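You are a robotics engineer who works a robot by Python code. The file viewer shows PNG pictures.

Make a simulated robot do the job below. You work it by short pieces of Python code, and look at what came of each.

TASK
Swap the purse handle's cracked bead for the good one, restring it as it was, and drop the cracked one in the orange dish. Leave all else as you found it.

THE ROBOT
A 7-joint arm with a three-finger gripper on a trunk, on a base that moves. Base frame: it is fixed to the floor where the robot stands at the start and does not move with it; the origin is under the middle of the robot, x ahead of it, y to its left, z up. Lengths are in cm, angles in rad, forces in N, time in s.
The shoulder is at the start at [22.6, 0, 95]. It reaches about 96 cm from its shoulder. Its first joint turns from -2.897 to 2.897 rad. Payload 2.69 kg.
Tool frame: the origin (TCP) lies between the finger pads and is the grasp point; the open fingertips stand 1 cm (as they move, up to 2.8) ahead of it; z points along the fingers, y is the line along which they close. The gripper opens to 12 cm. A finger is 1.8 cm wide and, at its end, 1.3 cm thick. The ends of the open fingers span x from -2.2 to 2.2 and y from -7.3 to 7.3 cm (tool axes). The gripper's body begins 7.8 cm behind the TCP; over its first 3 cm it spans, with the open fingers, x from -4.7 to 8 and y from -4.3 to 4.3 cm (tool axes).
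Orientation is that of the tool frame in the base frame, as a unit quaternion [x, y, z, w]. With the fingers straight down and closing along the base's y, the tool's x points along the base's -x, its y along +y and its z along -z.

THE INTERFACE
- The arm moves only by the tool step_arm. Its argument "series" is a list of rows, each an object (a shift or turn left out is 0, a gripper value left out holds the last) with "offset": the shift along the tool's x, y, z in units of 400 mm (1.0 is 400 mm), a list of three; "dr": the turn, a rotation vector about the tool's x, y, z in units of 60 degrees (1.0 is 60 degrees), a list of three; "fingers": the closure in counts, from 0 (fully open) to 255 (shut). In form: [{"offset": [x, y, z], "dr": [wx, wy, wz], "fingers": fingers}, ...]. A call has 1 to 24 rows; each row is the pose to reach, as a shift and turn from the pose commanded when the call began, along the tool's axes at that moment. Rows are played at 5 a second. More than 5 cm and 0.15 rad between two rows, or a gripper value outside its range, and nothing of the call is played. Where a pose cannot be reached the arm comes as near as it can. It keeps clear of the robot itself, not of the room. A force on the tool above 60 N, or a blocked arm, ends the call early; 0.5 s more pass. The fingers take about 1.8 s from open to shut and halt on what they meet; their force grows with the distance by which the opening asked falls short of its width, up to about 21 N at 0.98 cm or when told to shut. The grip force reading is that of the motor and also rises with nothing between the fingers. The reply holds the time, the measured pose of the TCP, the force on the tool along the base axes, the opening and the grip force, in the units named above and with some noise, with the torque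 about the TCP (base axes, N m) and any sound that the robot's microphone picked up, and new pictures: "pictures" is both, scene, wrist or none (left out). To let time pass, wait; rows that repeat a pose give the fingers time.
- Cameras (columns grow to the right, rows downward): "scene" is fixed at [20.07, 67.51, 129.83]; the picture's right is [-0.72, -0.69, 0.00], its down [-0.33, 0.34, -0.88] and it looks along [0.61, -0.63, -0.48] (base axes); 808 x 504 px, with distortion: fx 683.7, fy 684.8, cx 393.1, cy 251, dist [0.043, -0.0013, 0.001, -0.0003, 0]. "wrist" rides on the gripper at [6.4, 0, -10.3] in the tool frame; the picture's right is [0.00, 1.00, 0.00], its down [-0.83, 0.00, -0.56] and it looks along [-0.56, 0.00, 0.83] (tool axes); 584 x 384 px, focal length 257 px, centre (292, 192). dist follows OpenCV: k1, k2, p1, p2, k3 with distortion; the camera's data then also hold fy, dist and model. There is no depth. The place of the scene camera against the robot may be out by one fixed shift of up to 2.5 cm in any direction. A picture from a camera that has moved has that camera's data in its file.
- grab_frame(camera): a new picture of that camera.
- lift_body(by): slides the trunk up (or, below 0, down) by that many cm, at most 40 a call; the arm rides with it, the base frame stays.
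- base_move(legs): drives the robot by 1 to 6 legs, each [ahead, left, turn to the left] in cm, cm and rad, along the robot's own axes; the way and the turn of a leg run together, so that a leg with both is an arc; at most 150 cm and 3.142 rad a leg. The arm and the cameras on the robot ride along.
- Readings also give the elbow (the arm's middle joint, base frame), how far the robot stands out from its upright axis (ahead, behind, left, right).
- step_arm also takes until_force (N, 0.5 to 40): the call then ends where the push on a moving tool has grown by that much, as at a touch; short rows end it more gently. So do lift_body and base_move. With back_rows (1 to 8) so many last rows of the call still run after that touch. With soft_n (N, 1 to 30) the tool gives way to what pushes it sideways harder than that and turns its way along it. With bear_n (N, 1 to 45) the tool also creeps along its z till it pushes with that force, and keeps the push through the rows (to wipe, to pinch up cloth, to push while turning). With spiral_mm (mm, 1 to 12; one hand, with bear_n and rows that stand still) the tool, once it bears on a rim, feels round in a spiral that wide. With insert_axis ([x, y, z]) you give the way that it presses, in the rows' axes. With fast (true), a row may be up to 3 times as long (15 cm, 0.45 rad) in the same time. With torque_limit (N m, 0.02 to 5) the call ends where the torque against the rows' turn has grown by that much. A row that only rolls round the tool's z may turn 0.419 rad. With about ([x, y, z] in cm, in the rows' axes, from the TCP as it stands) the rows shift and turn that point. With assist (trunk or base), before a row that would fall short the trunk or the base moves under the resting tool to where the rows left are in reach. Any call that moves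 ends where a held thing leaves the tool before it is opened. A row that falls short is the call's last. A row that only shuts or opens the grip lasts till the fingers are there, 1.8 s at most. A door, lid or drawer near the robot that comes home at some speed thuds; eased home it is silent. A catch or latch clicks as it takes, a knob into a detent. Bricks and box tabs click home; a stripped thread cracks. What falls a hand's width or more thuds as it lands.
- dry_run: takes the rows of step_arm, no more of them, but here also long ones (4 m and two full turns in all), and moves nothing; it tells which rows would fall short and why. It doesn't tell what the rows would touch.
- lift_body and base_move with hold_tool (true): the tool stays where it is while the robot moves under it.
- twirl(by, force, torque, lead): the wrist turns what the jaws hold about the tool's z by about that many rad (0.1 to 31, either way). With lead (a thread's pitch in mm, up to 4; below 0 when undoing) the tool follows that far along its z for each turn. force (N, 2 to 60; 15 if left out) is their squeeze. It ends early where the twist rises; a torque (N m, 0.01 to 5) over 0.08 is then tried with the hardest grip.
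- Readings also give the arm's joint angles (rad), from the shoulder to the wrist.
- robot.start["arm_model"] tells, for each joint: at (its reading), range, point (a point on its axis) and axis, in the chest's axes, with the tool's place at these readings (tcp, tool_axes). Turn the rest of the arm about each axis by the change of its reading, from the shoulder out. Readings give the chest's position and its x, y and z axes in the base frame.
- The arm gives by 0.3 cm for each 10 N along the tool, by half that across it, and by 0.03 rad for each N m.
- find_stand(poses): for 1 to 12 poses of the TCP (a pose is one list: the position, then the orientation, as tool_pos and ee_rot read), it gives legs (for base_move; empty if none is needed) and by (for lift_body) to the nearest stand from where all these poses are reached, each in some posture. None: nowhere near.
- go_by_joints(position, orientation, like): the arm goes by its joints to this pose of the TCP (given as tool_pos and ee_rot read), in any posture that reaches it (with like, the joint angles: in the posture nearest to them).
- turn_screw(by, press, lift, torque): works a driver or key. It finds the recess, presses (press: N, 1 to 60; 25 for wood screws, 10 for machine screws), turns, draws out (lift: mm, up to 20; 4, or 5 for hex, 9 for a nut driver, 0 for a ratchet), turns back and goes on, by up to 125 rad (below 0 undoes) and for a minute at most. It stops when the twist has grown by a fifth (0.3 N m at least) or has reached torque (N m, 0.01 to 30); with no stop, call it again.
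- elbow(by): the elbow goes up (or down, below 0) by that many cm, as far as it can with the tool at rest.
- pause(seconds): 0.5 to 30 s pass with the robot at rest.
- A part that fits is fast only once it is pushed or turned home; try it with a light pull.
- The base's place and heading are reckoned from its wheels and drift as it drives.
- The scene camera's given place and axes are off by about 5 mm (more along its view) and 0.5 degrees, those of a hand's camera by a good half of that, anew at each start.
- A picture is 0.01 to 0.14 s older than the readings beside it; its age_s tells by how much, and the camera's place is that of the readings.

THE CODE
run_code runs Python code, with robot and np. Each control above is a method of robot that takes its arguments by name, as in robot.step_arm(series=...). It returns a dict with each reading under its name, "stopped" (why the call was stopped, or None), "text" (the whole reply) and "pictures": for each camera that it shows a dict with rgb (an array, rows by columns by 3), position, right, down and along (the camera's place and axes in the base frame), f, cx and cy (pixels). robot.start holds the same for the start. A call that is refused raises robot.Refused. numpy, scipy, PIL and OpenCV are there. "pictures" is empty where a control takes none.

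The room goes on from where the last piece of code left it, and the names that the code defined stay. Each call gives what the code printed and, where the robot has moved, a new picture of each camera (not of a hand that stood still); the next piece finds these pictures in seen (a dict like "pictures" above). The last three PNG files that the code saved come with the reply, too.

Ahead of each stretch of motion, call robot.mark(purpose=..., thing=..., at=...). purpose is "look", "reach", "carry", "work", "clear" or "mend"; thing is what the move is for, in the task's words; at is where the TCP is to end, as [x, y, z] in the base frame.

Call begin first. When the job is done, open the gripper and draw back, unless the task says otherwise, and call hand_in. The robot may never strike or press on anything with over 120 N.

Request:
begin()

```text
The code runs in /workdir/runs/start0.
t: 0.0
tool_pos: [46.55, 17.68, 104.14]
ee_rot: [0.0, 1.0, 0.0, 0.0]
force: [-0.1, -0.6, -0.8]
torque: [0.03, -0.03, 0.0]
opening: 11.98
gripper_force: 0.1
joint angles: [-1.77, 1.936, 0.805, 2.026, -2.302, -2.011, -0.574]
elbow: [18.9, 32.62, 110.12]
trunk travel left (down, up): [-52.7, 8.6]
robot x, y, heading: [-0.07, -0.08, -0.001]
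stands out: [51.6, 30.6, 40.3, 30.6]
chest position: [12.57, 0.0, 94.98]
chest axes: [[1.0, 0.0, 0.0], [0.0, 1.0, 0.0], [0.0, 0.0, 1.0]]
at 0 s; pictures: scene, wrist
```

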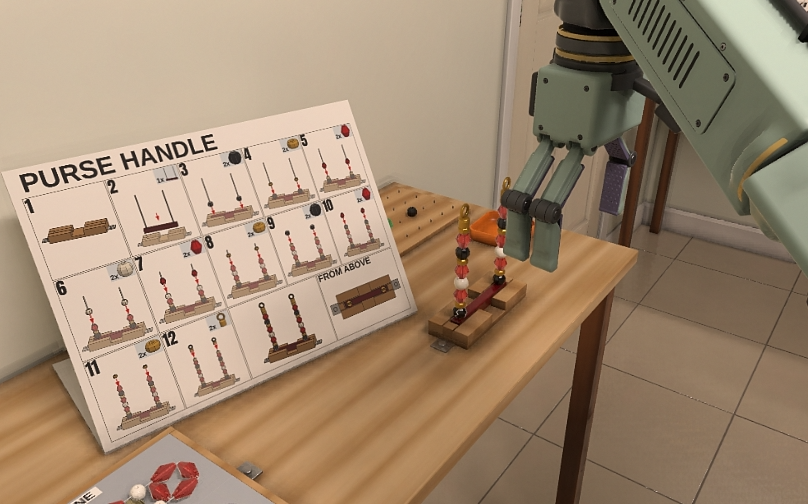

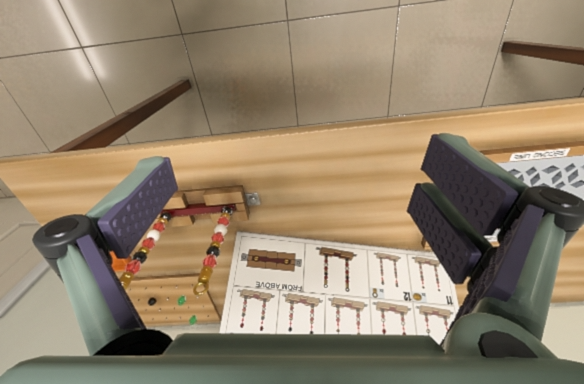

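```python
import os, json
from PIL import Image
print(robot.start.keys())
for k,v in robot.start.items():
    if k!='pictures': print(k, v)
for k,p in robot.start['pictures'].items():
    print(k, {a:(b if a!='rgb' else b.shape) for a,b in p.items()})
print(os.listdir('.'))
def crop(rgb, box, s, name):
    im=Image.fromarray(rgb).crop(box)
    im=im.resize((int(im.width*s),int(im.height*s)),Image.LANCZOS); im.save(name)
sc=robot.start['pictures']['scene']['rgb']
crop(sc,(380,160,560,370),5,'a.png')
crop(sc,(0,90,430,460),3,'b.png')
crop(robot.start['pictures']['wrist']['rgb'],(90,170,290,340),5,'c.png')
```

```text
dict_keys(['stopped', 'text', 't', 'tool_pos', 'ee_rot', 'force', 'torque', 'opening', 'gripper_force', 'joint angles', 'elbow', 'trunk travel left (down, up)', 'robot x, y, heading', 'stands out', 'chest position', 'chest axes', 'pictures', 'arm_model'])
stopped None
text t: 0.0
tool_pos: [46.55, 17.68, 104.14]
ee_rot: [0.0, 1.0, 0.0, 0.0]
force: [-0.1, -0.6, -0.8]
torque: [0.03, -0.03, 0.0]
opening: 11.98
gripper_force: 0.1
joint angles: [-1.77, 1.936, 0.805, 2.026, -2.302, -2.011, -0.574]
elbow: [18.9, 32.62, 110.12]
trunk travel left (down, up): [-52.7, 8.6]
robot x, y, heading: [-0.07, -0.08, -0.001]
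stands out: [51.6, 30.6, 40.3, 30.6]
chest position: [12.57, 0.0, 94.98]
chest axes: [[1.0, 0.0, 0.0], [0.0, 1.0, 0.0], [0.0, 0.0, 1.0]]
t 0.0
tool_pos [46.55, 17.68, 104.14]
ee_rot [0.0, 1.0, 0.0, 0.0]
force [-0.1, -0.6, -0.8]
torque [0.03, -0.03, 0.0]
opening 11.98
gripper_force 0.1
joint angles [-1.77, 1.936, 0.805, 2.026, -2.302, -2.011, -0.574]
elbow [18.9, 32.62, 110.12]
trunk travel left (down, up) [-52.7, 8.6]
robot x, y, heading [-0.07, -0.08, -0.001]
stands out [51.6, 30.6, 40.3, 30.6]
chest position [12.57, 0.0, 94.98]
chest axes [[1.0, 0.0, 0.0], [0.0, 1.0, 0.0], [0.0, 0.0, 1.0]]
arm_model {'at': [-1.77029, 1.93505, 0.80425, 2.02615, -2.30261, -2.00992, -0.57491], 'range': [[-2.86234, 2.86234], [-1.15192, 2.16421], [-2.56563, 2.56563], [0.03491, 2.56563], [-2.86234, 2.86234], [-2.00713, 2.00713], [-3.00197, 3.00197]], 'point': [[10.0, 0.0, 10.0], [10.0, 0.0, 0.0], [8.0, 9.89, 3.85], [6.0, 32.62, 15.11], [15.33, 29.7, 22.15], [33.93, 17.65, 32.56], [33.93, 17.65, 25.56]], 'axis': [[0.0, 0.0, -1.0], [0.9802, 0.1981, 0.0], [-0.1851, 0.9159, 0.3562], [0.629, 0.3889, -0.6731], [0.7595, -0.4921, 0.4254], [-0.5437, -0.8393, -0.0003], [0.0003, 0.0001, -1.0]], 'slides': [False, False, False, False, False, False, False], 'tcp': [33.94, 17.66, 9.02], 'tool_axes': [[-1.0, -0.0001, -0.0003], [-0.0001, 1.0, 0.0001], [0.0003, 0.0001, -1.0]]}
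scene {'position': array([ 20.07,  67.51, 129.83]), 'right': array([-0.7216, -0.6924,  0.    ]), 'down': array([-0.3305,  0.3444, -0.8787]), 'along': array([ 0.6084, -0.634 , -0.4773]), 'f': 683.7, 'cx': 393.1, 'cy': 251.0, 'fy': 684.8, 'dist': array([ 0.043 , -0.0013,  0.001 , -0.0003,  0.    ]), 'model': 'radial', 'age_s': 0.061, 'rgb': (504, 808, 3)}
wrist {'position': array([ 40.15,  17.71, 114.32]), 'right': array([-0.0064,  1.    ,  0.002 ]), 'down': array([0.8307, 0.0042, 0.5567]), 'along': array([ 0.5566,  0.0052, -0.8307]), 'f': 257.3, 'cx': 292.0, 'cy': 192.0, 'age_s': 0.044, 'rgb': (384, 584, 3)}
['now.json', '.link', '.new', '.mark', '.shown', 'printed.txt', 'pics']
at 0 s; pictures: a.png, b.png, c.png
```

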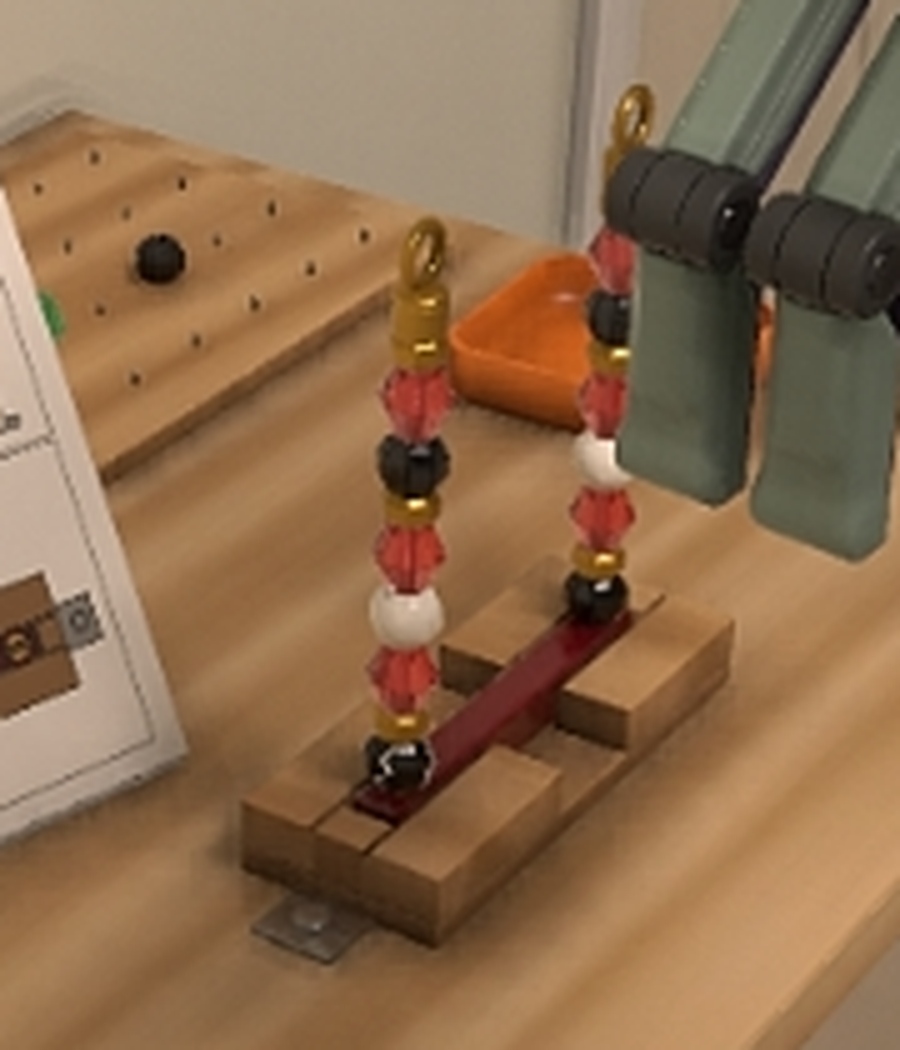

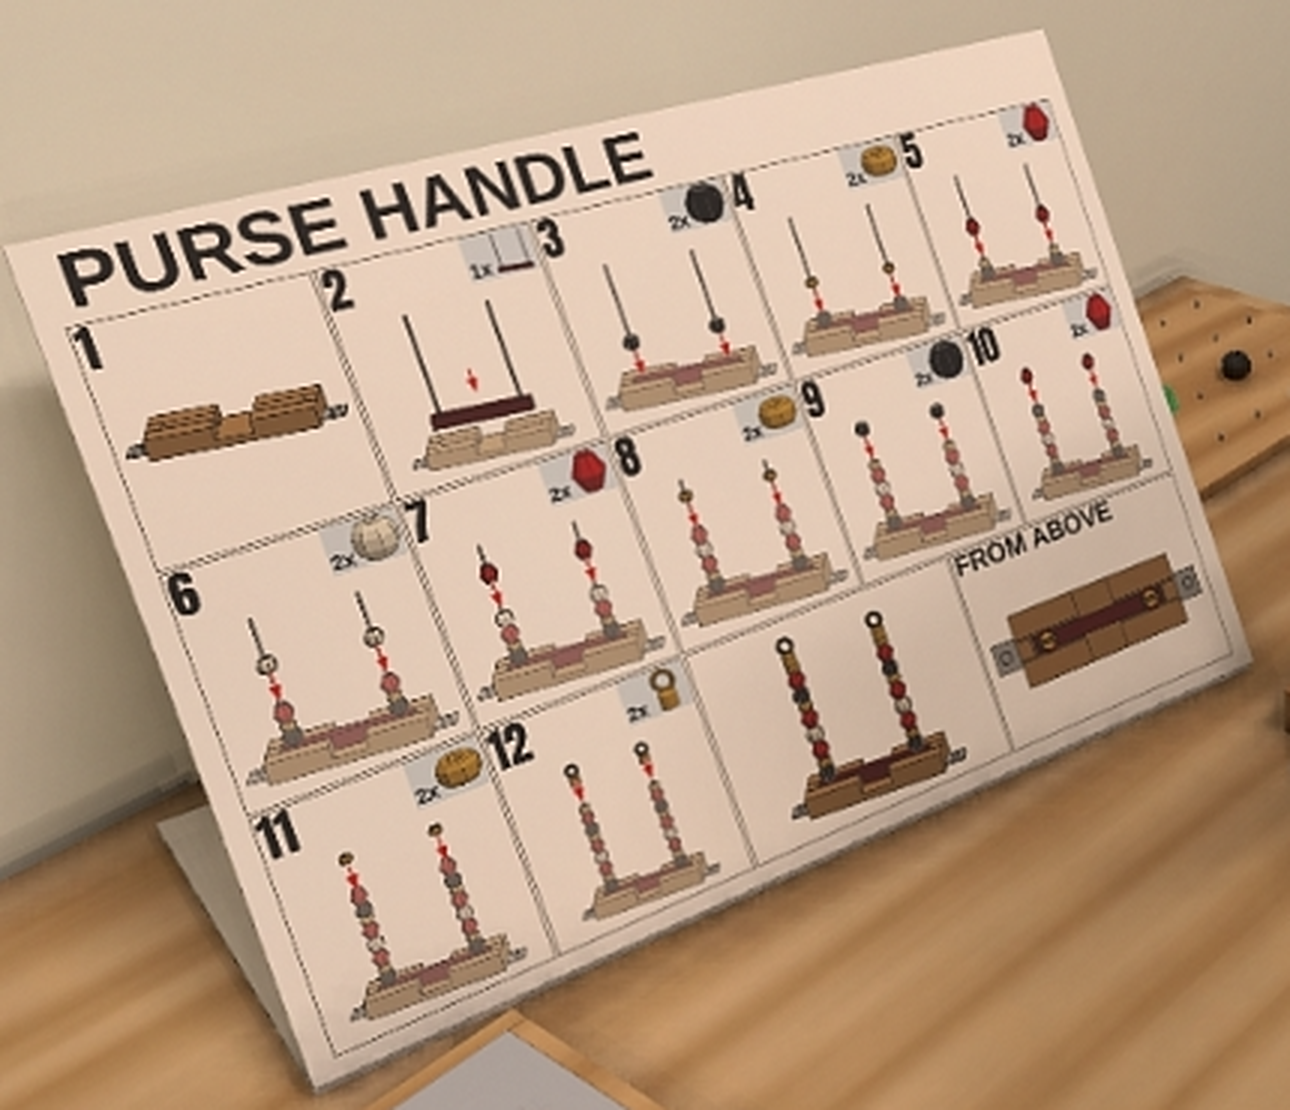

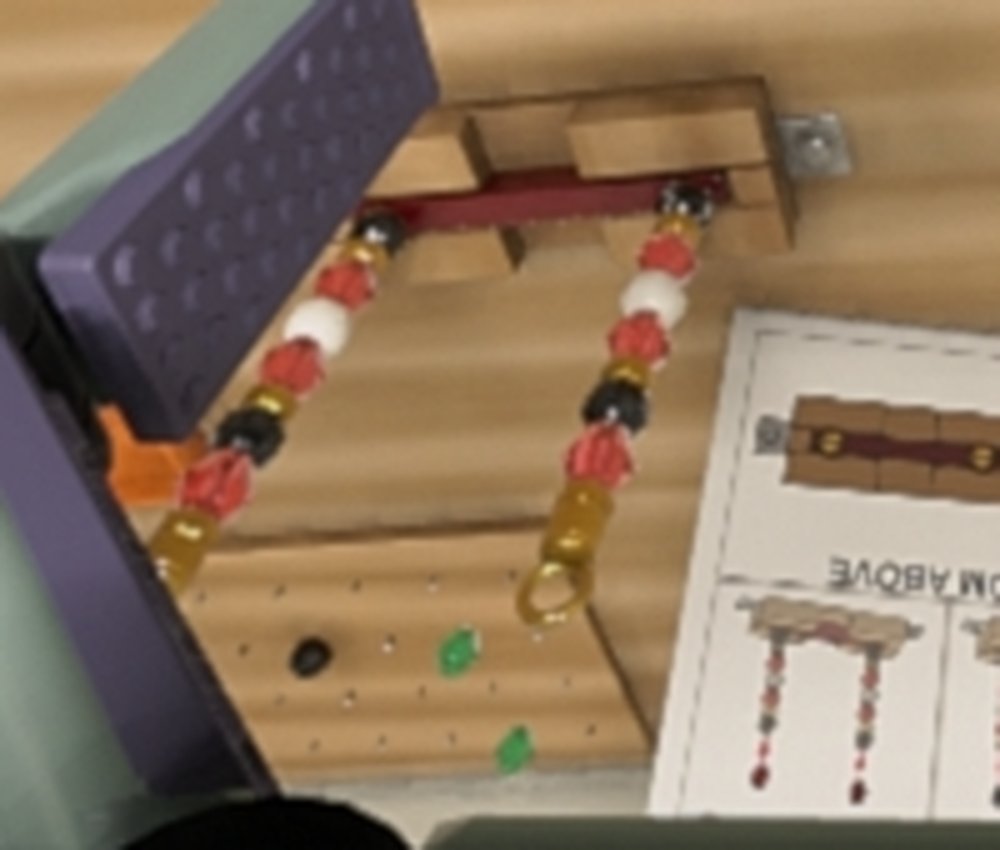

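```python
import cv2
from scipy.spatial.transform import Rotation as Rot
from PIL import ImageDraw
def ray(c,u,v):
    fy=c.get('fy',c['f'])
    if 'dist' in c and c['dist'] is not None:
        K=np.array([[c['f'],0,c['cx']],[0,fy,c['cy']],[0,0,1]])
        x,y=cv2.undistortPoints(np.array([[[u,v]]],float),K,np.array(c['dist'],float))[0,0]
    else:
        x,y=(u-c['cx'])/c['f'],(v-c['cy'])/fy
    d=np.array(c['along'])+x*np.array(c['right'])+y*np.array(c['down'])
    return np.array(c['position'],float),d/np.linalg.norm(d)
def proj(c,P):
    P=np.array(P,float)-c['position']
    x,y,z=P@c['right'],P@c['down'],P@c['along']
    x=x/z;y=y/z
    if 'dist' in c:
        k1,k2,p1,p2,k3=c['dist']; r2=x*x+y*y; s=1+k1*r2+k2*r2*r2+k3*r2**3
        x,y=x*s+2*p1*x*y+p2*(r2+2*x*x), y*s+p1*(r2+2*y*y)+2*p2*x*y
    return np.array([c['cx']+c['f']*x,c['cy']+c.get('fy',c['f'])*y]).T
def tri(obs):
    A=np.zeros((3,3));b=np.zeros(3);rs=[]
    for c,u,v in obs:
        o,d=ray(c,u,v);M=np.eye(3)-np.outer(d,d);A+=M;b+=M@o;rs.append((o,M))
    P=np.linalg.solve(A,b)
    return P,[round(float(np.linalg.norm(M@(P-o))),2) for o,M in rs]
def onz(c,u,v,z):
    o,d=ray(c,u,v); return o+d*(z-o[2])/d[2]
def avg(cam,n=6):
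    fr=[robot.grab_frame(camera=cam) for i in range(n)]
    ps=[f['pictures'][cam] for f in fr]
    c=dict(ps[-1]); c['rgb']=np.mean([p['rgb'].astype(float) for p in ps],0).round().astype(np.uint8)
    for k in ('position','right','down','along'): c[k]=np.mean([p[k] for p in ps],0)
    return c
S0=avg('scene');W0=avg('wrist')
np.set_printoptions(precision=2,suppress=True)
def s_(x,y): return (S0,380+x/5-.5,160+y/5-.5)
def w_(x,y): return (W0,90+x/5-.5,170+y/5-.5)
pts={'crack':((398,765),(686,203)),'white':((406,617),(654,298)),'black':((413,465),(616,407)),'red top':((418,400),(600,460)),'ring':((424,252),(555,592)),
'farblack':((596,597),(378,232)),'farwhite':((607,462),(317,325)),'good':((160,258),(311,657)),'screw':((311,918),(816,143))}
for k,(a,b) in pts.items(): print(k,*tri([s_(*a),w_(*b)]))
crop(S0['rgb'],(430,190,530,350),7,'a.png')
crop(W0['rgb'],(0,0,584,384),2.5,'b.png')
crop(S0['rgb'],(0,0,808,504),2,'c.png')
print(robot.grab_frame(camera='scene')['text'])
```

```text
crack [66.54  6.89 79.72] [0.44, 0.44]
white [66.54  6.9  84.37] [0.49, 0.49]
black [66.51  6.92 88.87] [0.49, 0.49]
red top [66.36  7.05 90.86] [0.51, 0.51]
ring [66.29  7.12 94.96] [0.48, 0.48]
farblack [67.93 -3.87 79.65] [0.41, 0.41]
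farwhite [68.04 -3.99 84.05] [0.47, 0.47]
good [ 94.3  -14.36  78.38] [0.45, 0.45]
screw [65.92 10.99 77.16] [0.38, 0.38]
taken
at 0 s; pictures: a.png, b.png, c.png
```

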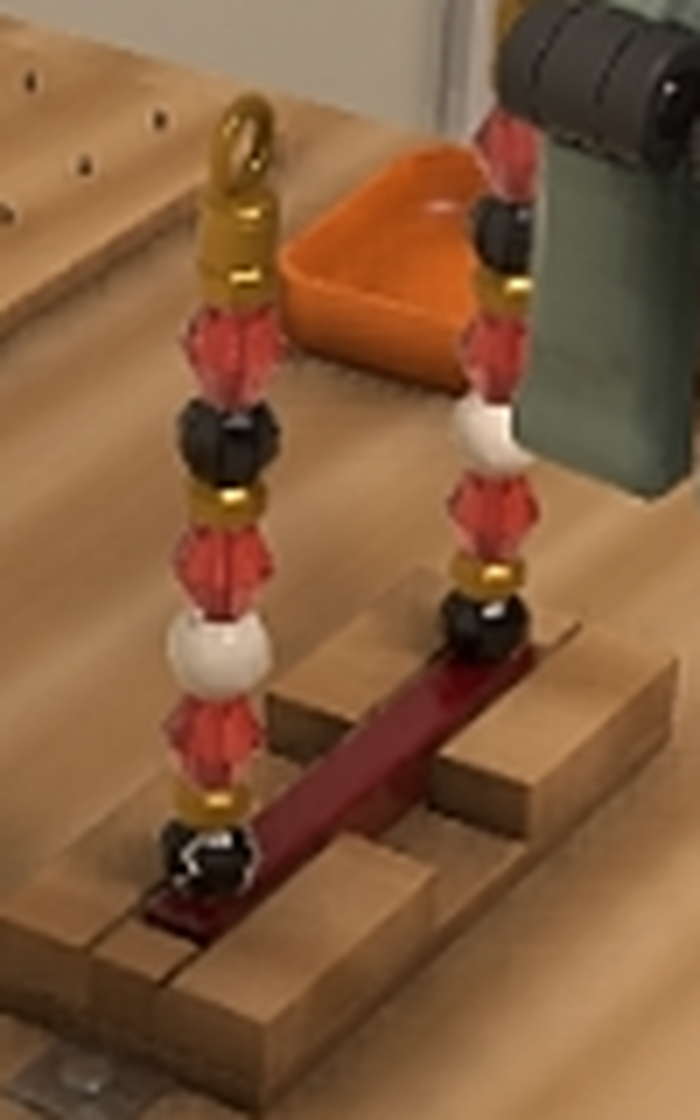

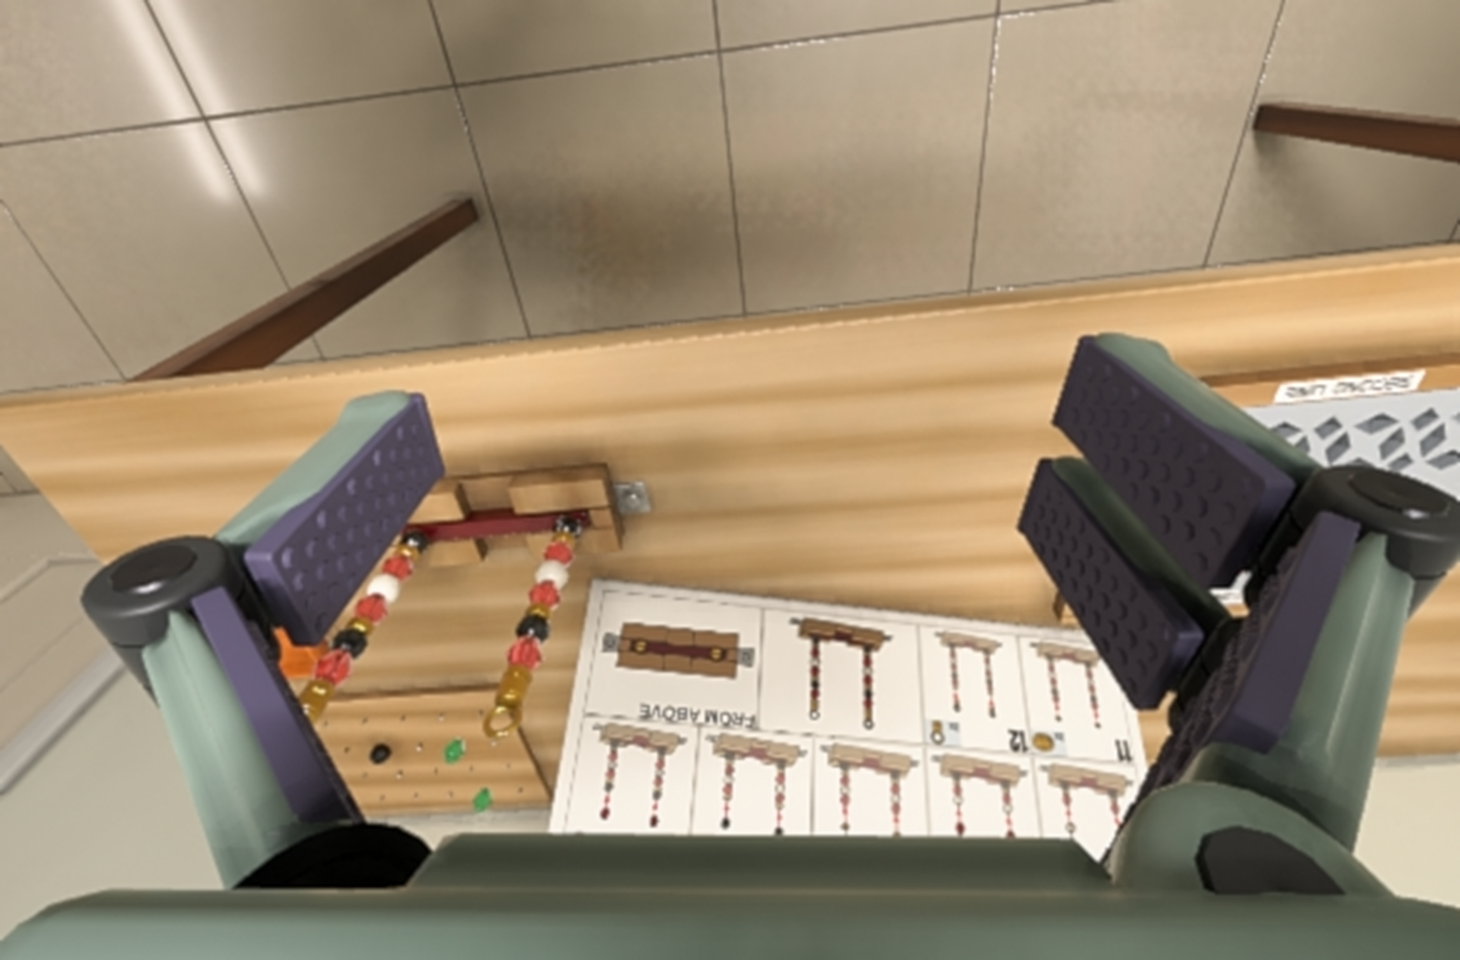

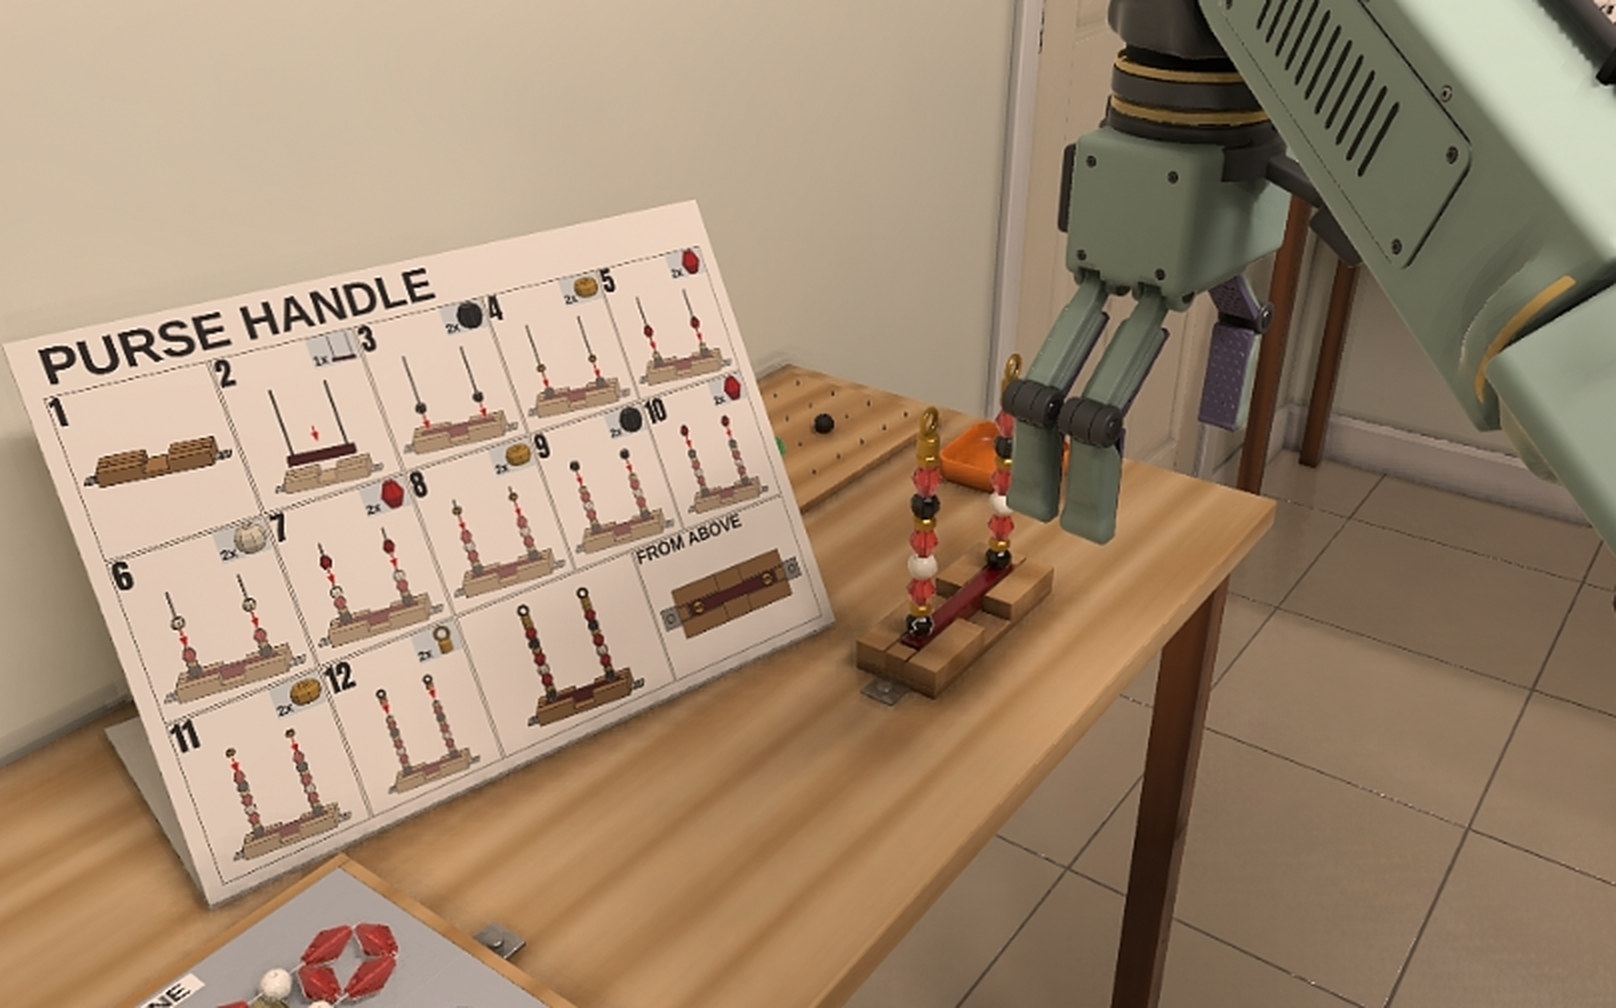

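```python
def g(c,u,v,z): return onz(c,u,v,z)
# scene points from 2x picture
def s2(x,y): return (S0,x/2-.5,y/2-.5)
def w2(x,y): return (W0,x/2.5-.5,y/2.5-.5)
print('card bottom right corner',tri([s2(833,623),w2(592,580)]))
print('jig corner', tri([s_(436,943),w_(763,78)]))
zt=76.8
for n,p in {'table corner':(1274,498),'table edge':(890,1000-150),'card bl':(210,905),'card br':(833,623),'dish l':(944,480),'dish':(990,490),'dish r':(1068,470)}.items(): print(n,g(*s2(*p),zt))
for p in [(0,403),(700,318),(1459,243)]: print('edge w',g(*w2(*p),zt))
for p in [(135,380),(196,341),(254,303),(311,269),(364,236),(100,310),(217,241),(272,208),(68,246),(126,213),(182,184),(38,189),(95,158)]:
    print('pin',g(*s_(*p),77.8))
for p in [(200,596),(279,590),(356,584),(433,583),(512,576),(243,650),(389,645),(278,700),(349,698),(420,694),(492,690),(567,683),(314,744),(382,740),(452,738),(591,731),(459,652),(515,749)]:
    print('pinw',g(*w_(*p),77.8))
for p in [(215,549),(548,522),(650,755)]: print('board',g(*w_(*p),77.5))
# card top corners: assume bottom edge direction
o,d=ray(*s2(696,200)); 
for t in (85,90,95,100): print(o+d*t)
am=robot.start['arm_model']
print(robot.find_stand(poses=[[66.5,7,101,0,1,0,0],[66.5,7,85,0,1,0,0],[90,-20,80,0,1,0,0],[94.3,-14.4,81,0,1,0,0],[95,-25,86,0,1,0,0]]))
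```

```text
card bottom right corner (array([73.93,  7.17, 76.81]), [0.52, 0.52])
jig corner (array([63.23,  9.34, 76.95]), [0.49, 0.49])
table corner [ 59.68 -31.    76.8 ]
table edge [55.79 22.08 76.8 ]
card bl [79.01 49.73 76.8 ]
card br [73.2   7.52 76.8 ]
dish l [ 80.98 -14.94  76.8 ]
dish [ 77.13 -16.16  76.8 ]
dish r [ 74.53 -23.67  76.8 ]
edge w [ 59.43 -29.45  76.8 ]
edge w [53.51 15.99 76.8 ]
edge w [48.91 58.87 76.8 ]
pin [88.52 -7.04 77.8 ]
pin [ 88.99 -10.6   77.8 ]
pin [ 89.51 -14.19  77.8 ]
pin [ 89.86 -17.66  77.8 ]
pin [ 90.27 -21.12  77.8 ]
pin [ 92.99 -10.08  77.8 ]
pin [ 93.83 -17.12  77.8 ]
pin [ 94.28 -20.67  77.8 ]
pin [ 97.41 -13.09  77.8 ]
pin [ 97.85 -16.62  77.8 ]
pin [ 98.12 -19.98  77.8 ]
pin [101.69 -15.93  77.8 ]
pin [102.14 -19.49  77.8 ]
pinw [ 91.34 -18.93  77.8 ]
pinw [ 90.89 -15.2   77.8 ]
pinw [ 90.44 -11.59  77.8 ]
pinw [90.35 -8.09 77.8 ]
pinw [89.84 -4.42 77.8 ]
pinw [ 95.45 -18.31  77.8 ]
pinw [ 95.03 -11.31  77.8 ]
pinw [ 99.56 -17.94  77.8 ]
pinw [ 99.38 -14.41  77.8 ]
pinw [ 99.03 -10.84  77.8 ]
pinw [98.68 -7.25 77.8 ]
pinw [98.08 -3.48 77.8 ]
pinw [103.43 -17.32  77.8 ]
pinw [103.06 -13.77  77.8 ]
pinw [102.87 -10.19  77.8 ]
pinw [102.22  -3.05  77.8 ]
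pinw [95.57 -8.13 77.8 ]
pinw [103.86  -7.21  77.8 ]
board [ 88.39 -17.4   77.5 ]
board [86.49 -2.24 77.5 ]
board [104.92  -0.56  77.5 ]
[ 80.49  12.51 106.37]
[ 84.04   9.28 104.99]
[ 87.59   6.04 103.61]
[ 91.15   2.81 102.23]
{'stopped': None, 'text': 'legs: [[22.5, -7.5, 0.0]]\nby: 0.0', 'legs': [[22.5, -7.5, 0.0]], 'by': 0.0, 'pictures': {}}
at 0 s; pictures: scene, wrist
```

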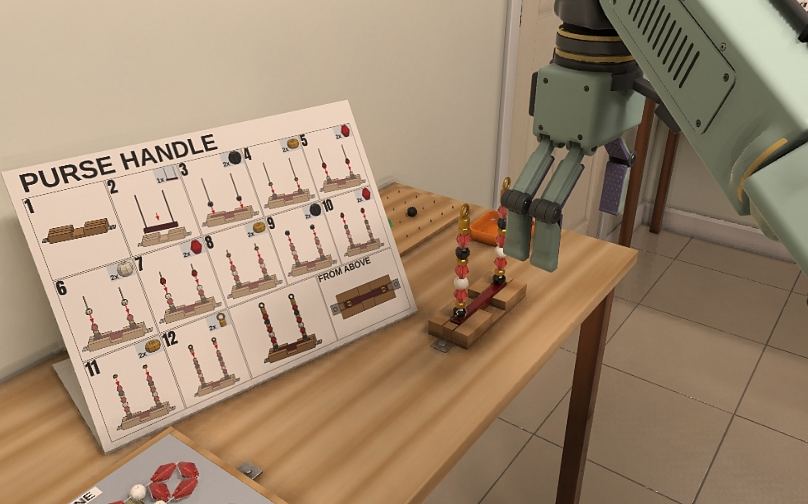

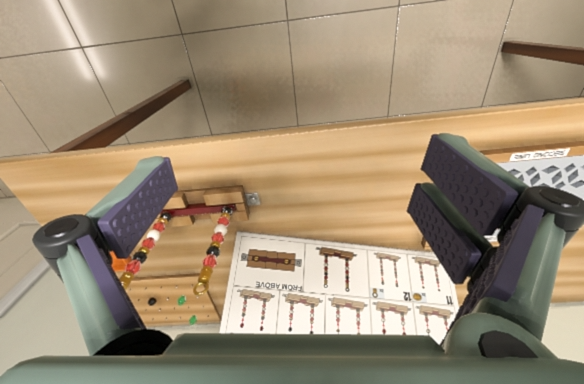

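```python
LOG=[]
def pose(r): return np.array(r['tool_pos'],float), Rot.from_quat(r['ee_rot'])
def ori(az_deg,tilt_deg=0):
    # az: direction of tool x (camera side) in the base xy plane; tilt: hand leans toward the camera side
    a=np.radians(az_deg); x=np.array([np.cos(a),np.sin(a),0]); z=np.array([0,0,-1.]); y=np.cross(z,x)
    R0=Rot.from_matrix(np.c_[x,y,z])
    return R0*Rot.from_rotvec([0,-np.radians(tilt_deg),0])
print(ori(97.5,25).as_matrix())
robot.mark(purpose='reach',thing="purse handle's end cap",at=[60.5,11.7,111])
r=robot.lift_body(by=7); print(r['text'])
r=robot.base_move(legs=[[14,-6,0]]); print(r['text'])
last=r
```

```text
[[-0.12  0.99  0.06]
 [ 0.9   0.13 -0.42]
 [-0.42  0.   -0.91]]
t: 1.4
tool_pos: [46.51, 17.76, 110.94]
ee_rot: [0.0, 1.0, 0.0, 0.0]
force: [-0.6, -0.3, 1.1]
torque: [0.0, 0.01, -0.03]
opening: 11.98
gripper_force: 0.0
joint angles: [-1.772, 1.936, 0.805, 2.025, -2.304, -2.009, -0.574]
elbow: [18.82, 32.6, 117.55]
trunk travel left (down, up): [-59.7, 1.6]
robot x, y, heading: [-0.07, -0.08, -0.001]
stands out: [51.6, 30.6, 40.3, 30.6]
chest position: [12.68, 0.01, 101.93]
chest axes: [[1.0, 0.0, -0.0001], [0.0, 1.0, 0.0], [0.0001, 0.0, 1.0]]
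t: 3.1
tool_pos: [60.59, 11.72, 111.12]
ee_rot: [-0.003, 1.0, 0.0, 0.0]
force: [-0.6, 0.1, 0.1]
torque: [-0.04, 0.02, 0.0]
opening: 11.98
gripper_force: 0.1
joint angles: [-1.772, 1.937, 0.805, 2.025, -2.304, -2.011, -0.572]
elbow: [32.52, 26.55, 117.23]
trunk travel left (down, up): [-59.6, 1.7]
robot x, y, heading: [14.1, -6.04, 0.003]
stands out: [51.6, 30.6, 40.3, 30.6]
chest position: [26.73, -6.06, 101.95]
chest axes: [[1.0, 0.0056, -0.0002], [-0.0056, 1.0, 0.0001], [0.0002, -0.0001, 1.0]]
at 3 s; pictures: scene, wrist
```

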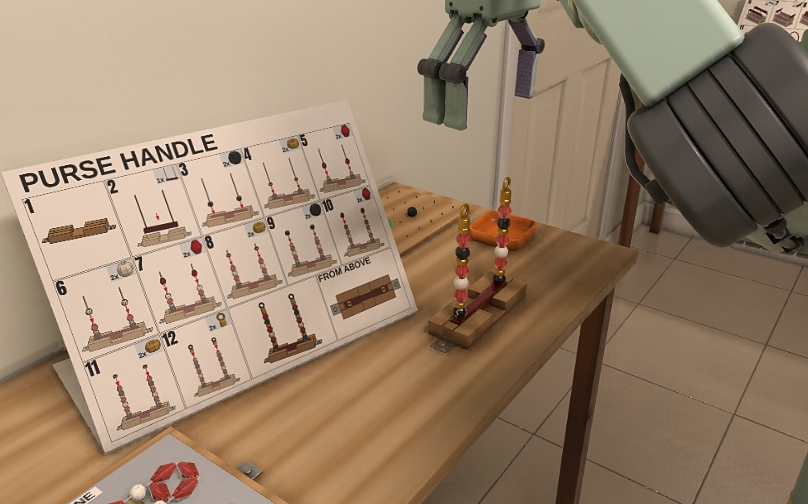

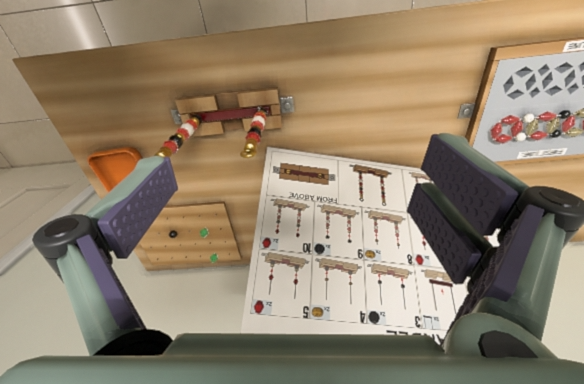

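```python
np.set_printoptions(precision=3,suppress=True)
for i in range(5):
    f=robot.grab_frame(camera='wrist'); p=f['pictures']['wrist']; print(p['position'],p['along'],p['right'])
print(f.keys())
S1=avg('scene');W1=avg('wrist')
crop(S1['rgb'],(430,165,550,350),6,'a.png')
crop(W1['rgb'],(80,80,310,280),5,'b.png')
crop(S1['rgb'],(400,0,560,140),6,'c.png')
```

```text
[ 54.17  11.77 121.3 ] [ 0.555  0.006 -0.832] [-0.011  1.     0.001]
[ 54.17  11.77 121.3 ] [ 0.555  0.006 -0.832] [-0.011  1.     0.001]
[ 54.17  11.77 121.3 ] [ 0.555  0.006 -0.832] [-0.011  1.     0.001]
[ 54.17  11.77 121.3 ] [ 0.555  0.006 -0.832] [-0.011  1.     0.001]
[ 54.17  11.77 121.3 ] [ 0.555  0.006 -0.832] [-0.011  1.     0.001]
dict_keys(['stopped', 'text', 'taken', 'pictures'])
at 3 s; pictures: a.png, b.png, c.png
```

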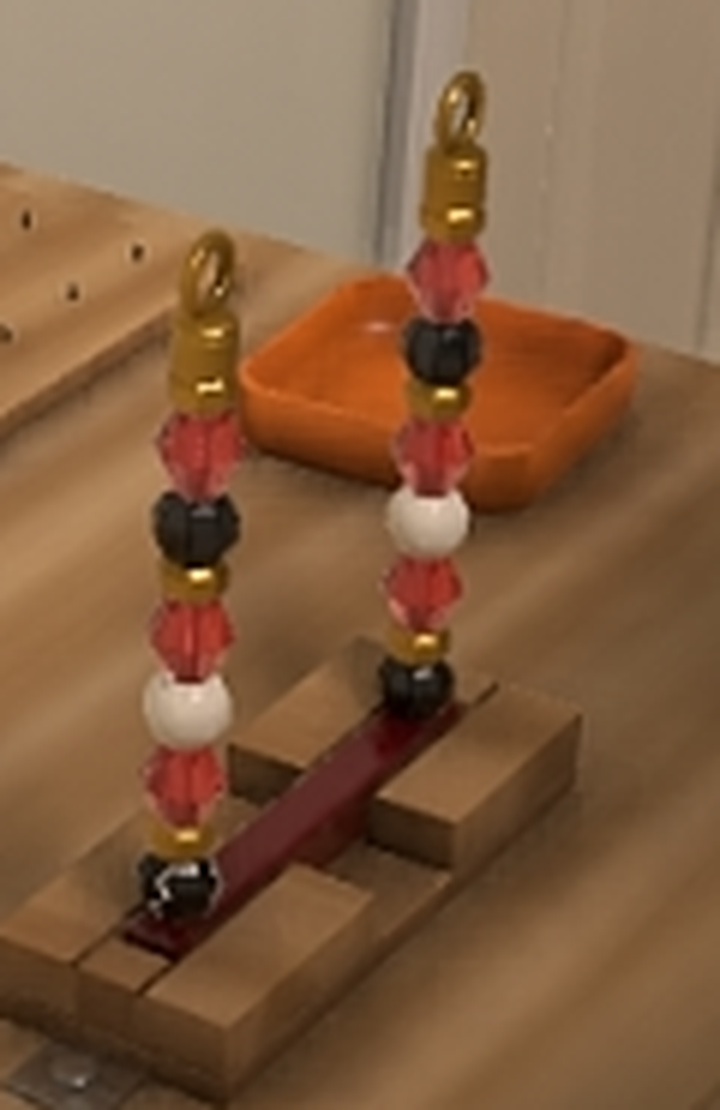

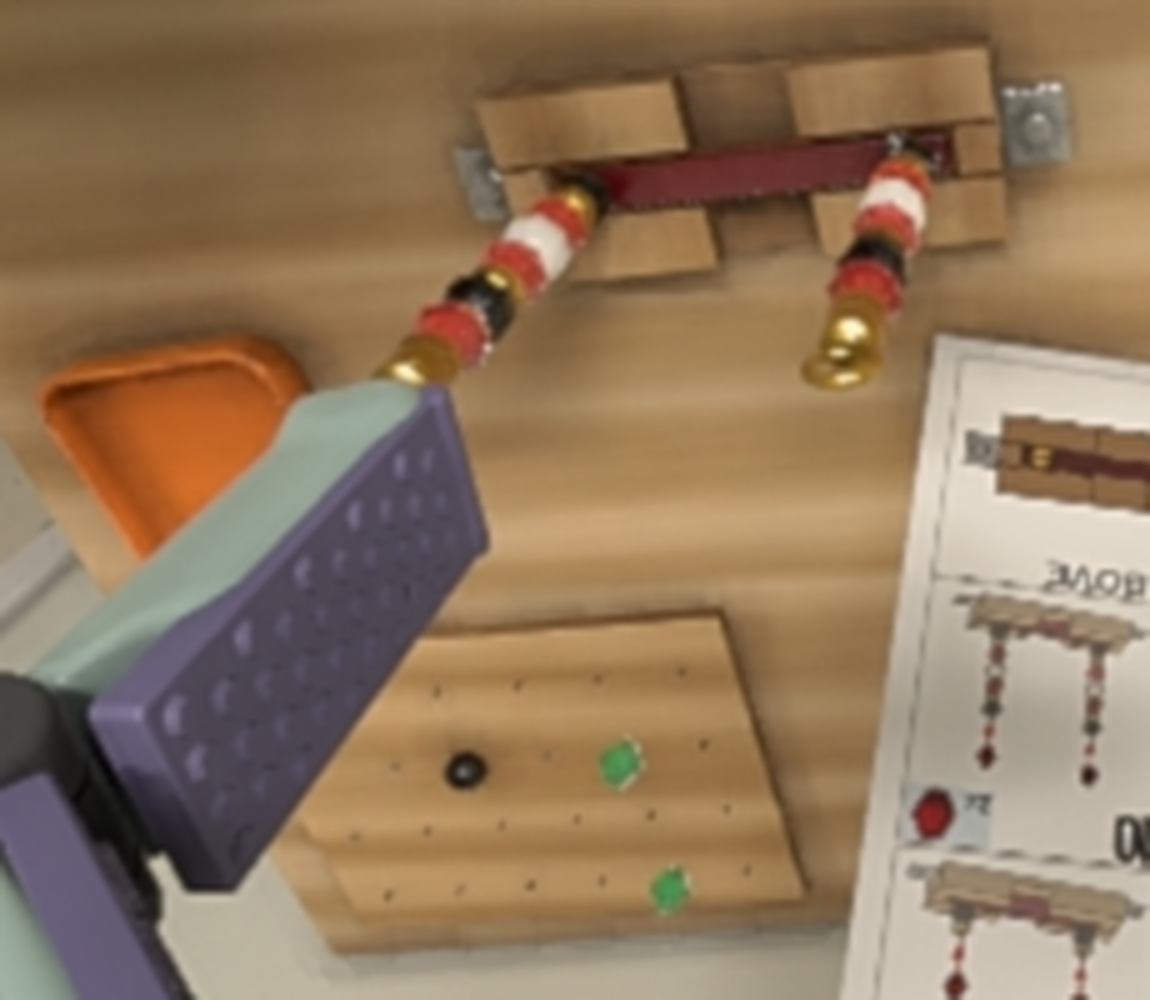

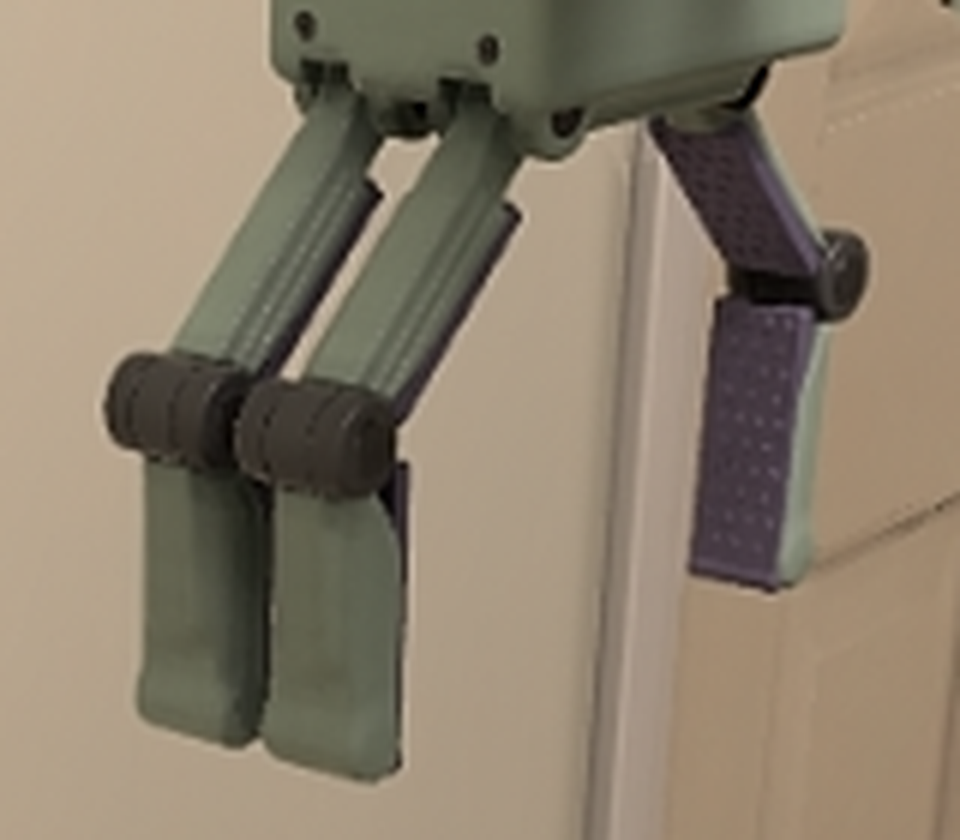

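```python
from scipy.optimize import least_squares
def w1(x,y): return (W1,80+x/5-.5,80+y/5-.5)
def s1(x,y): return (S1,430+x/6-.5,165+y/6-.5)
obs={'screw':[w_(816,143),w1(1037,128),s1(72,1077)],
'good':[w_(311,657),w1(466,770),s_(160,258)],
'white':[w_(654,298),w1(894,207),s1(188,709)],
'black':[w_(616,407),w1(876,261),s1(196,527)],
'ring':[w_(555,592),w1(841,367),s1(209,270)],
'farwhite':[w_(317,325),w1(537,246),s1(428,520)],
'farblack':[w_(250,437),w1(481,303),s1(443,349)],
'green1':[w_(459,652),w1(620,763)],'green2':[w_(515,749),w1(671,890)],
'pin':[w_(356,584),w1(518,685),s_(196,341)],'pin2':[w_(279,590),w1(437,691),s_(254,303)],
}
for k,o in obs.items(): print(k,*tri(o[:2]))
def f(x):
    res=[]
    Sx=dict(S1);Rr=Rot.from_rotvec(x[3:6]);Sx['position']=S1['position']+x[:3]
    for k in('right','down','along'):Sx[k]=Rr.apply(S1[k])
    for i,(k,o) in enumerate(obs.items()):
        P=x[6+3*i:9+3*i]
        for c,u,v in o:
            cc=Sx if 'dist' in c else c
            res+=list((proj(cc,P)-[u,v])/0.7)
    # thumb tip corners in the scene picture
    p,R_=pose(last)
    for pt,uv in [((-0.9,-6,1.0),(400+691/6-.5,574/6-.5)),((0.9,-6,1.0),(400+776/6-.5,590/6-.5))]:
        res+=list((proj(Sx,p+R_.apply(pt))-uv)/1.5)
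    return np.r_[res,x[:3]/1.5,x[3:6]/0.008]
x0=np.r_[np.zeros(6),np.concatenate([tri(o)[0] for o in obs.values()])]
s=least_squares(f,x0);print(s.x[:6],np.abs(s.fun).max())
for i,k in enumerate(obs):print(k,s.x[6+3*i:9+3*i])
SC=dict(S1);Rr=Rot.from_rotvec(s.x[3:6]);SC['position']=S1['position']+s.x[:3]
for k in('right','down','along'):SC[k]=Rr.apply(S1[k])
def onaxis(c,u,v,xy):
    o,d=ray(c,u,v); t=((np.array(xy)-o[:2])@d[:2])/(d[:2]@d[:2]); return o+t*d
xy=s.x[6+3*2:8+3*2]
for n,p in dict(ringtop=(212,229),ring=(209,270),cap=(205,340),g3=(202,385),r3=(200,449),b2=(196,527),g2=(194,580),r2=(191,637),w=(188,709),r1=(184,783),g1=(182,838),b1=(179,887)).items():
    print(n,onaxis(SC,*s1(*p)[1:],xy))
```

```text
screw [65.879 11.103 77.85 ] [0.04, 0.04]
good [ 93.135 -13.697  79.656] [0.11, 0.11]
white [66.013  7.234 85.652] [0.07, 0.07]
black [65.937  7.25  90.058] [0.05, 0.05]
ring [66.318  7.126 95.502] [0.07, 0.07]
farwhite [67.289 -3.138 85.516] [0.03, 0.03]
farblack [67.192 -2.981 90.018] [0.08, 0.08]
green1 [92.581 -6.866 79.748] [0.12, 0.12]
green2 [100.677  -6.029  79.612] [0.06, 0.06]
pin [ 89.032 -10.852  78.807] [0.07, 0.07]
pin2 [ 89.297 -14.274  78.93 ] [0.09, 0.09]
[ 1.167 -0.407  0.588 -0.001  0.002 -0.006] 1.1436037463789717
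screw [65.704 11.109 78.199]
good [ 93.389 -13.847  79.445]
white [66.069  7.209 85.516]
black [66.056  7.223 89.888]
ring [66.245  7.141 95.586]
farwhite [67.299 -3.146 85.497]
farblack [67.229 -3.026 89.936]
green1 [92.657 -6.907 79.676]
green2 [100.719  -6.047  79.578]
pin [ 89.071 -10.877  78.769]
pin2 [ 89.454 -14.36   78.816]
ringtop [66.123  7.249 96.589]
ring [66.133  7.256 95.693]
cap [66.133  7.256 94.142]
g3 [66.14   7.261 93.13 ]
r3 [66.113  7.241 91.673]
b2 [66.105  7.236 89.861]
g2 [66.089  7.223 88.61 ]
r2 [66.084  7.22  87.244]
w [66.066  7.206 85.489]
r1 [66.062  7.203 83.648]
g1 [66.043  7.189 82.258]
b1 [66.047  7.192 81.001]
at 3 s; pictures: none, as the robot has not moved
```

```python
from scipy.spatial.transform import Slerp
from scipy.interpolate import PchipInterpolator
CMD={'p':pose(last)[0],'R':pose(last)[1],'g':0}
def rows_from(ps,Rs,gs):
    p0,R0=CMD['p'],CMD['R'];out=[]
    for p,R_,g_ in zip(ps,Rs,gs):
        d={'offset':[float(v) for v in R0.inv().apply(p-p0)/40],'dr':[float(v) for v in (R0.inv()*R_).as_rotvec()/np.radians(60)]}
        if g_ is not None:d['fingers']=int(round(g_))
        out.append(d)
    return out
def brief(r):
    print('t',r['t'],'pos',r['tool_pos'],'cmd',CMD['p'].round(2),'drot',(pose(r)[1]*CMD['R'].inv()).as_rotvec().round(4),'F',r['force'],'T',r['torque'],'open',r['opening'],'gf',r['gripper_force'],'STOP',r['stopped'])
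    std=('t:','tool_pos','ee_rot','force:','torque:','opening','gripper_force','joint angles','elbow','trunk travel','robot x','stands out','chest')
    ex=[l for l in r['text'].split('\n') if not l.startswith(std)]
    if ex:print('   ',ex)
def play(ps,Rs,gs,**kw):
    global last
    r=robot.step_arm(series=rows_from(ps,Rs,gs),**kw)
    last=r
    if r['stopped'] or 'bear_n' in kw or 'soft_n' in kw:
        CMD['p']=pose(r)[0]; 
        if 'soft_n' in kw or (pose(r)[1]*Rs[-1].inv()).magnitude()>0.02: CMD['R']=pose(r)[1]
        else: CMD['R']=Rs[-1]
    else:
        CMD['p']=np.array(ps[-1],float);CMD['R']=Rs[-1]
    gg=[g_ for g_ in gs if g_ is not None]
    if gg:CMD['g']=gg[-1]
    LOG.append((dict(CMD),{k:v for k,v in r.items() if k!='pictures'}))
    brief(r);return r
def path(wps,R1=None,g=None,vmax=3.6,rmax=0.12,blend=2.0,rspan=(0,1),gspan=(0,1),nmin=2,hold=0):
    # polyline with rounded corners, eased at both ends
    P=[CMD['p']]+[np.array(w,float) for w in wps]
    pts=[P[0]]
    for i in range(1,len(P)-1):
        a,b,c=P[i-1],P[i],P[i+1];la,lc=np.linalg.norm(b-a),np.linalg.norm(c-b)
        bl=blend[i-1] if hasattr(blend,'__len__') else blend
        if la<1e-6 or lc<1e-6: continue
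        ra,rc=min(bl,la*0.5),min(bl,lc*0.5)
        s0=b+(a-b)/la*ra;s1_=b+(c-b)/lc*rc
        for t in np.linspace(0,1,9):pts.append((1-t)**2*s0+2*t*(1-t)*b+t*t*s1_)
    pts.append(P[-1]);pts=np.array(pts)
    L=np.r_[0,np.cumsum(np.linalg.norm(np.diff(pts,axis=0),axis=1)+1e-9)]
    R0=CMD['R'];R1=R0 if R1 is None else R1;rv=(R0.inv()*R1).as_rotvec()
    def build(n):
        t=np.arange(1,n+1)/n;a=0.28
        tt=np.linspace(0,1,401);v=np.clip(np.minimum(tt,1-tt)/a,0,1);v=0.5-0.5*np.cos(np.pi*v)+0.06;ss=np.r_[0,np.cumsum((v[1:]+v[:-1])/2)];ss/=ss[-1]
        s=np.interp(t,tt,ss)
        ps=np.c_[[np.interp(s*L[-1],L,pts[:,k]) for k in range(3)]].T
        u=np.clip((s-rspan[0])/(rspan[1]-rspan[0]),0,1)
        Rs=[R0*Rot.from_rotvec(rv*x) for x in u]
        w=np.clip((s-gspan[0])/(gspan[1]-gspan[0]),0,1)
        gs=[None if g is None else CMD['g']+(g-CMD['g'])*x for x in w]
        ok=np.linalg.norm(np.diff(np.r_[[P[0]],ps],axis=0),axis=1).max()<=vmax and np.diff(np.r_[0,u]).max()*np.linalg.norm(rv)<=rmax
        return ok,list(ps),Rs,gs
    for n in range(nmin,25-hold):
        ok,ps,Rs,gs=build(n)
        if ok:break
    return ps+[ps[-1]]*hold,Rs+[Rs[-1]]*hold,gs+[gs[-1]]*hold
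def go(wps,R1=None,g=None,kw={},**k):
    return play(*path(wps,R1,g,**k),**kw)
RV=ori(97)
pp=path([[66.1,7.2,104],[66.1,7.2,101.3]],RV,185,rspan=(0,0.85))
print(len(pp[0]),robot.dry_run(series=rows_from(*pp))['text'])
robot.mark(purpose='reach',thing="purse handle's end cap",at=[66.1,7.2,101.3])
r=play(*pp);print(r['text'])
S2=avg('scene');W2=avg('wrist');print(W2['position'],W2['along'],W2['right'])
crop(S2['rgb'],(410,100,560,350),5,'a.png')
crop(W2['rgb'],(180,20,400,300),4,'b.png')
```

```text
20 every row is in reach
t 7.8 pos [66.07, 7.15, 101.16] cmd [ 66.1   7.2 101.3] drot [ 0.002 -0.001 -0.001] F [-0.2, 0.0, 0.0] T [-0.01, 0.01, -0.03] open 3.34 gf 0.1 STOP None
    ["joints allow a turn about the tool's z of: [2.269, -0.349]"]
t: 7.8
tool_pos: [66.07, 7.15, 101.16]
ee_rot: [0.663, 0.749, 0.001, 0.0]
force: [-0.2, 0.0, 0.0]
torque: [-0.01, 0.01, -0.03]
opening: 3.34
gripper_force: 0.1
joint angles: [-1.6, 1.855, 1.016, 2.183, -2.138, -1.824, 0.714]
elbow: [38.81, 28.13, 114.28]
joints allow a turn about the tool's z of: [2.269, -0.349]
trunk travel left (down, up): [-59.6, 1.7]
robot x, y, heading: [14.17, -6.1, 0.009]
stands out: [57.1, 30.6, 41.6, 30.6]
chest position: [26.77, -6.07, 101.97]
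chest axes: [[1.0, 0.0056, 0.0], [-0.0056, 1.0, 0.0], [0.0, 0.0, 1.0]]
[ 65.23  13.61 111.48] [ 0.072 -0.551 -0.831] [0.992 0.128 0.001]
at 8 s; pictures: scene, wrist, a.png, b.png
```

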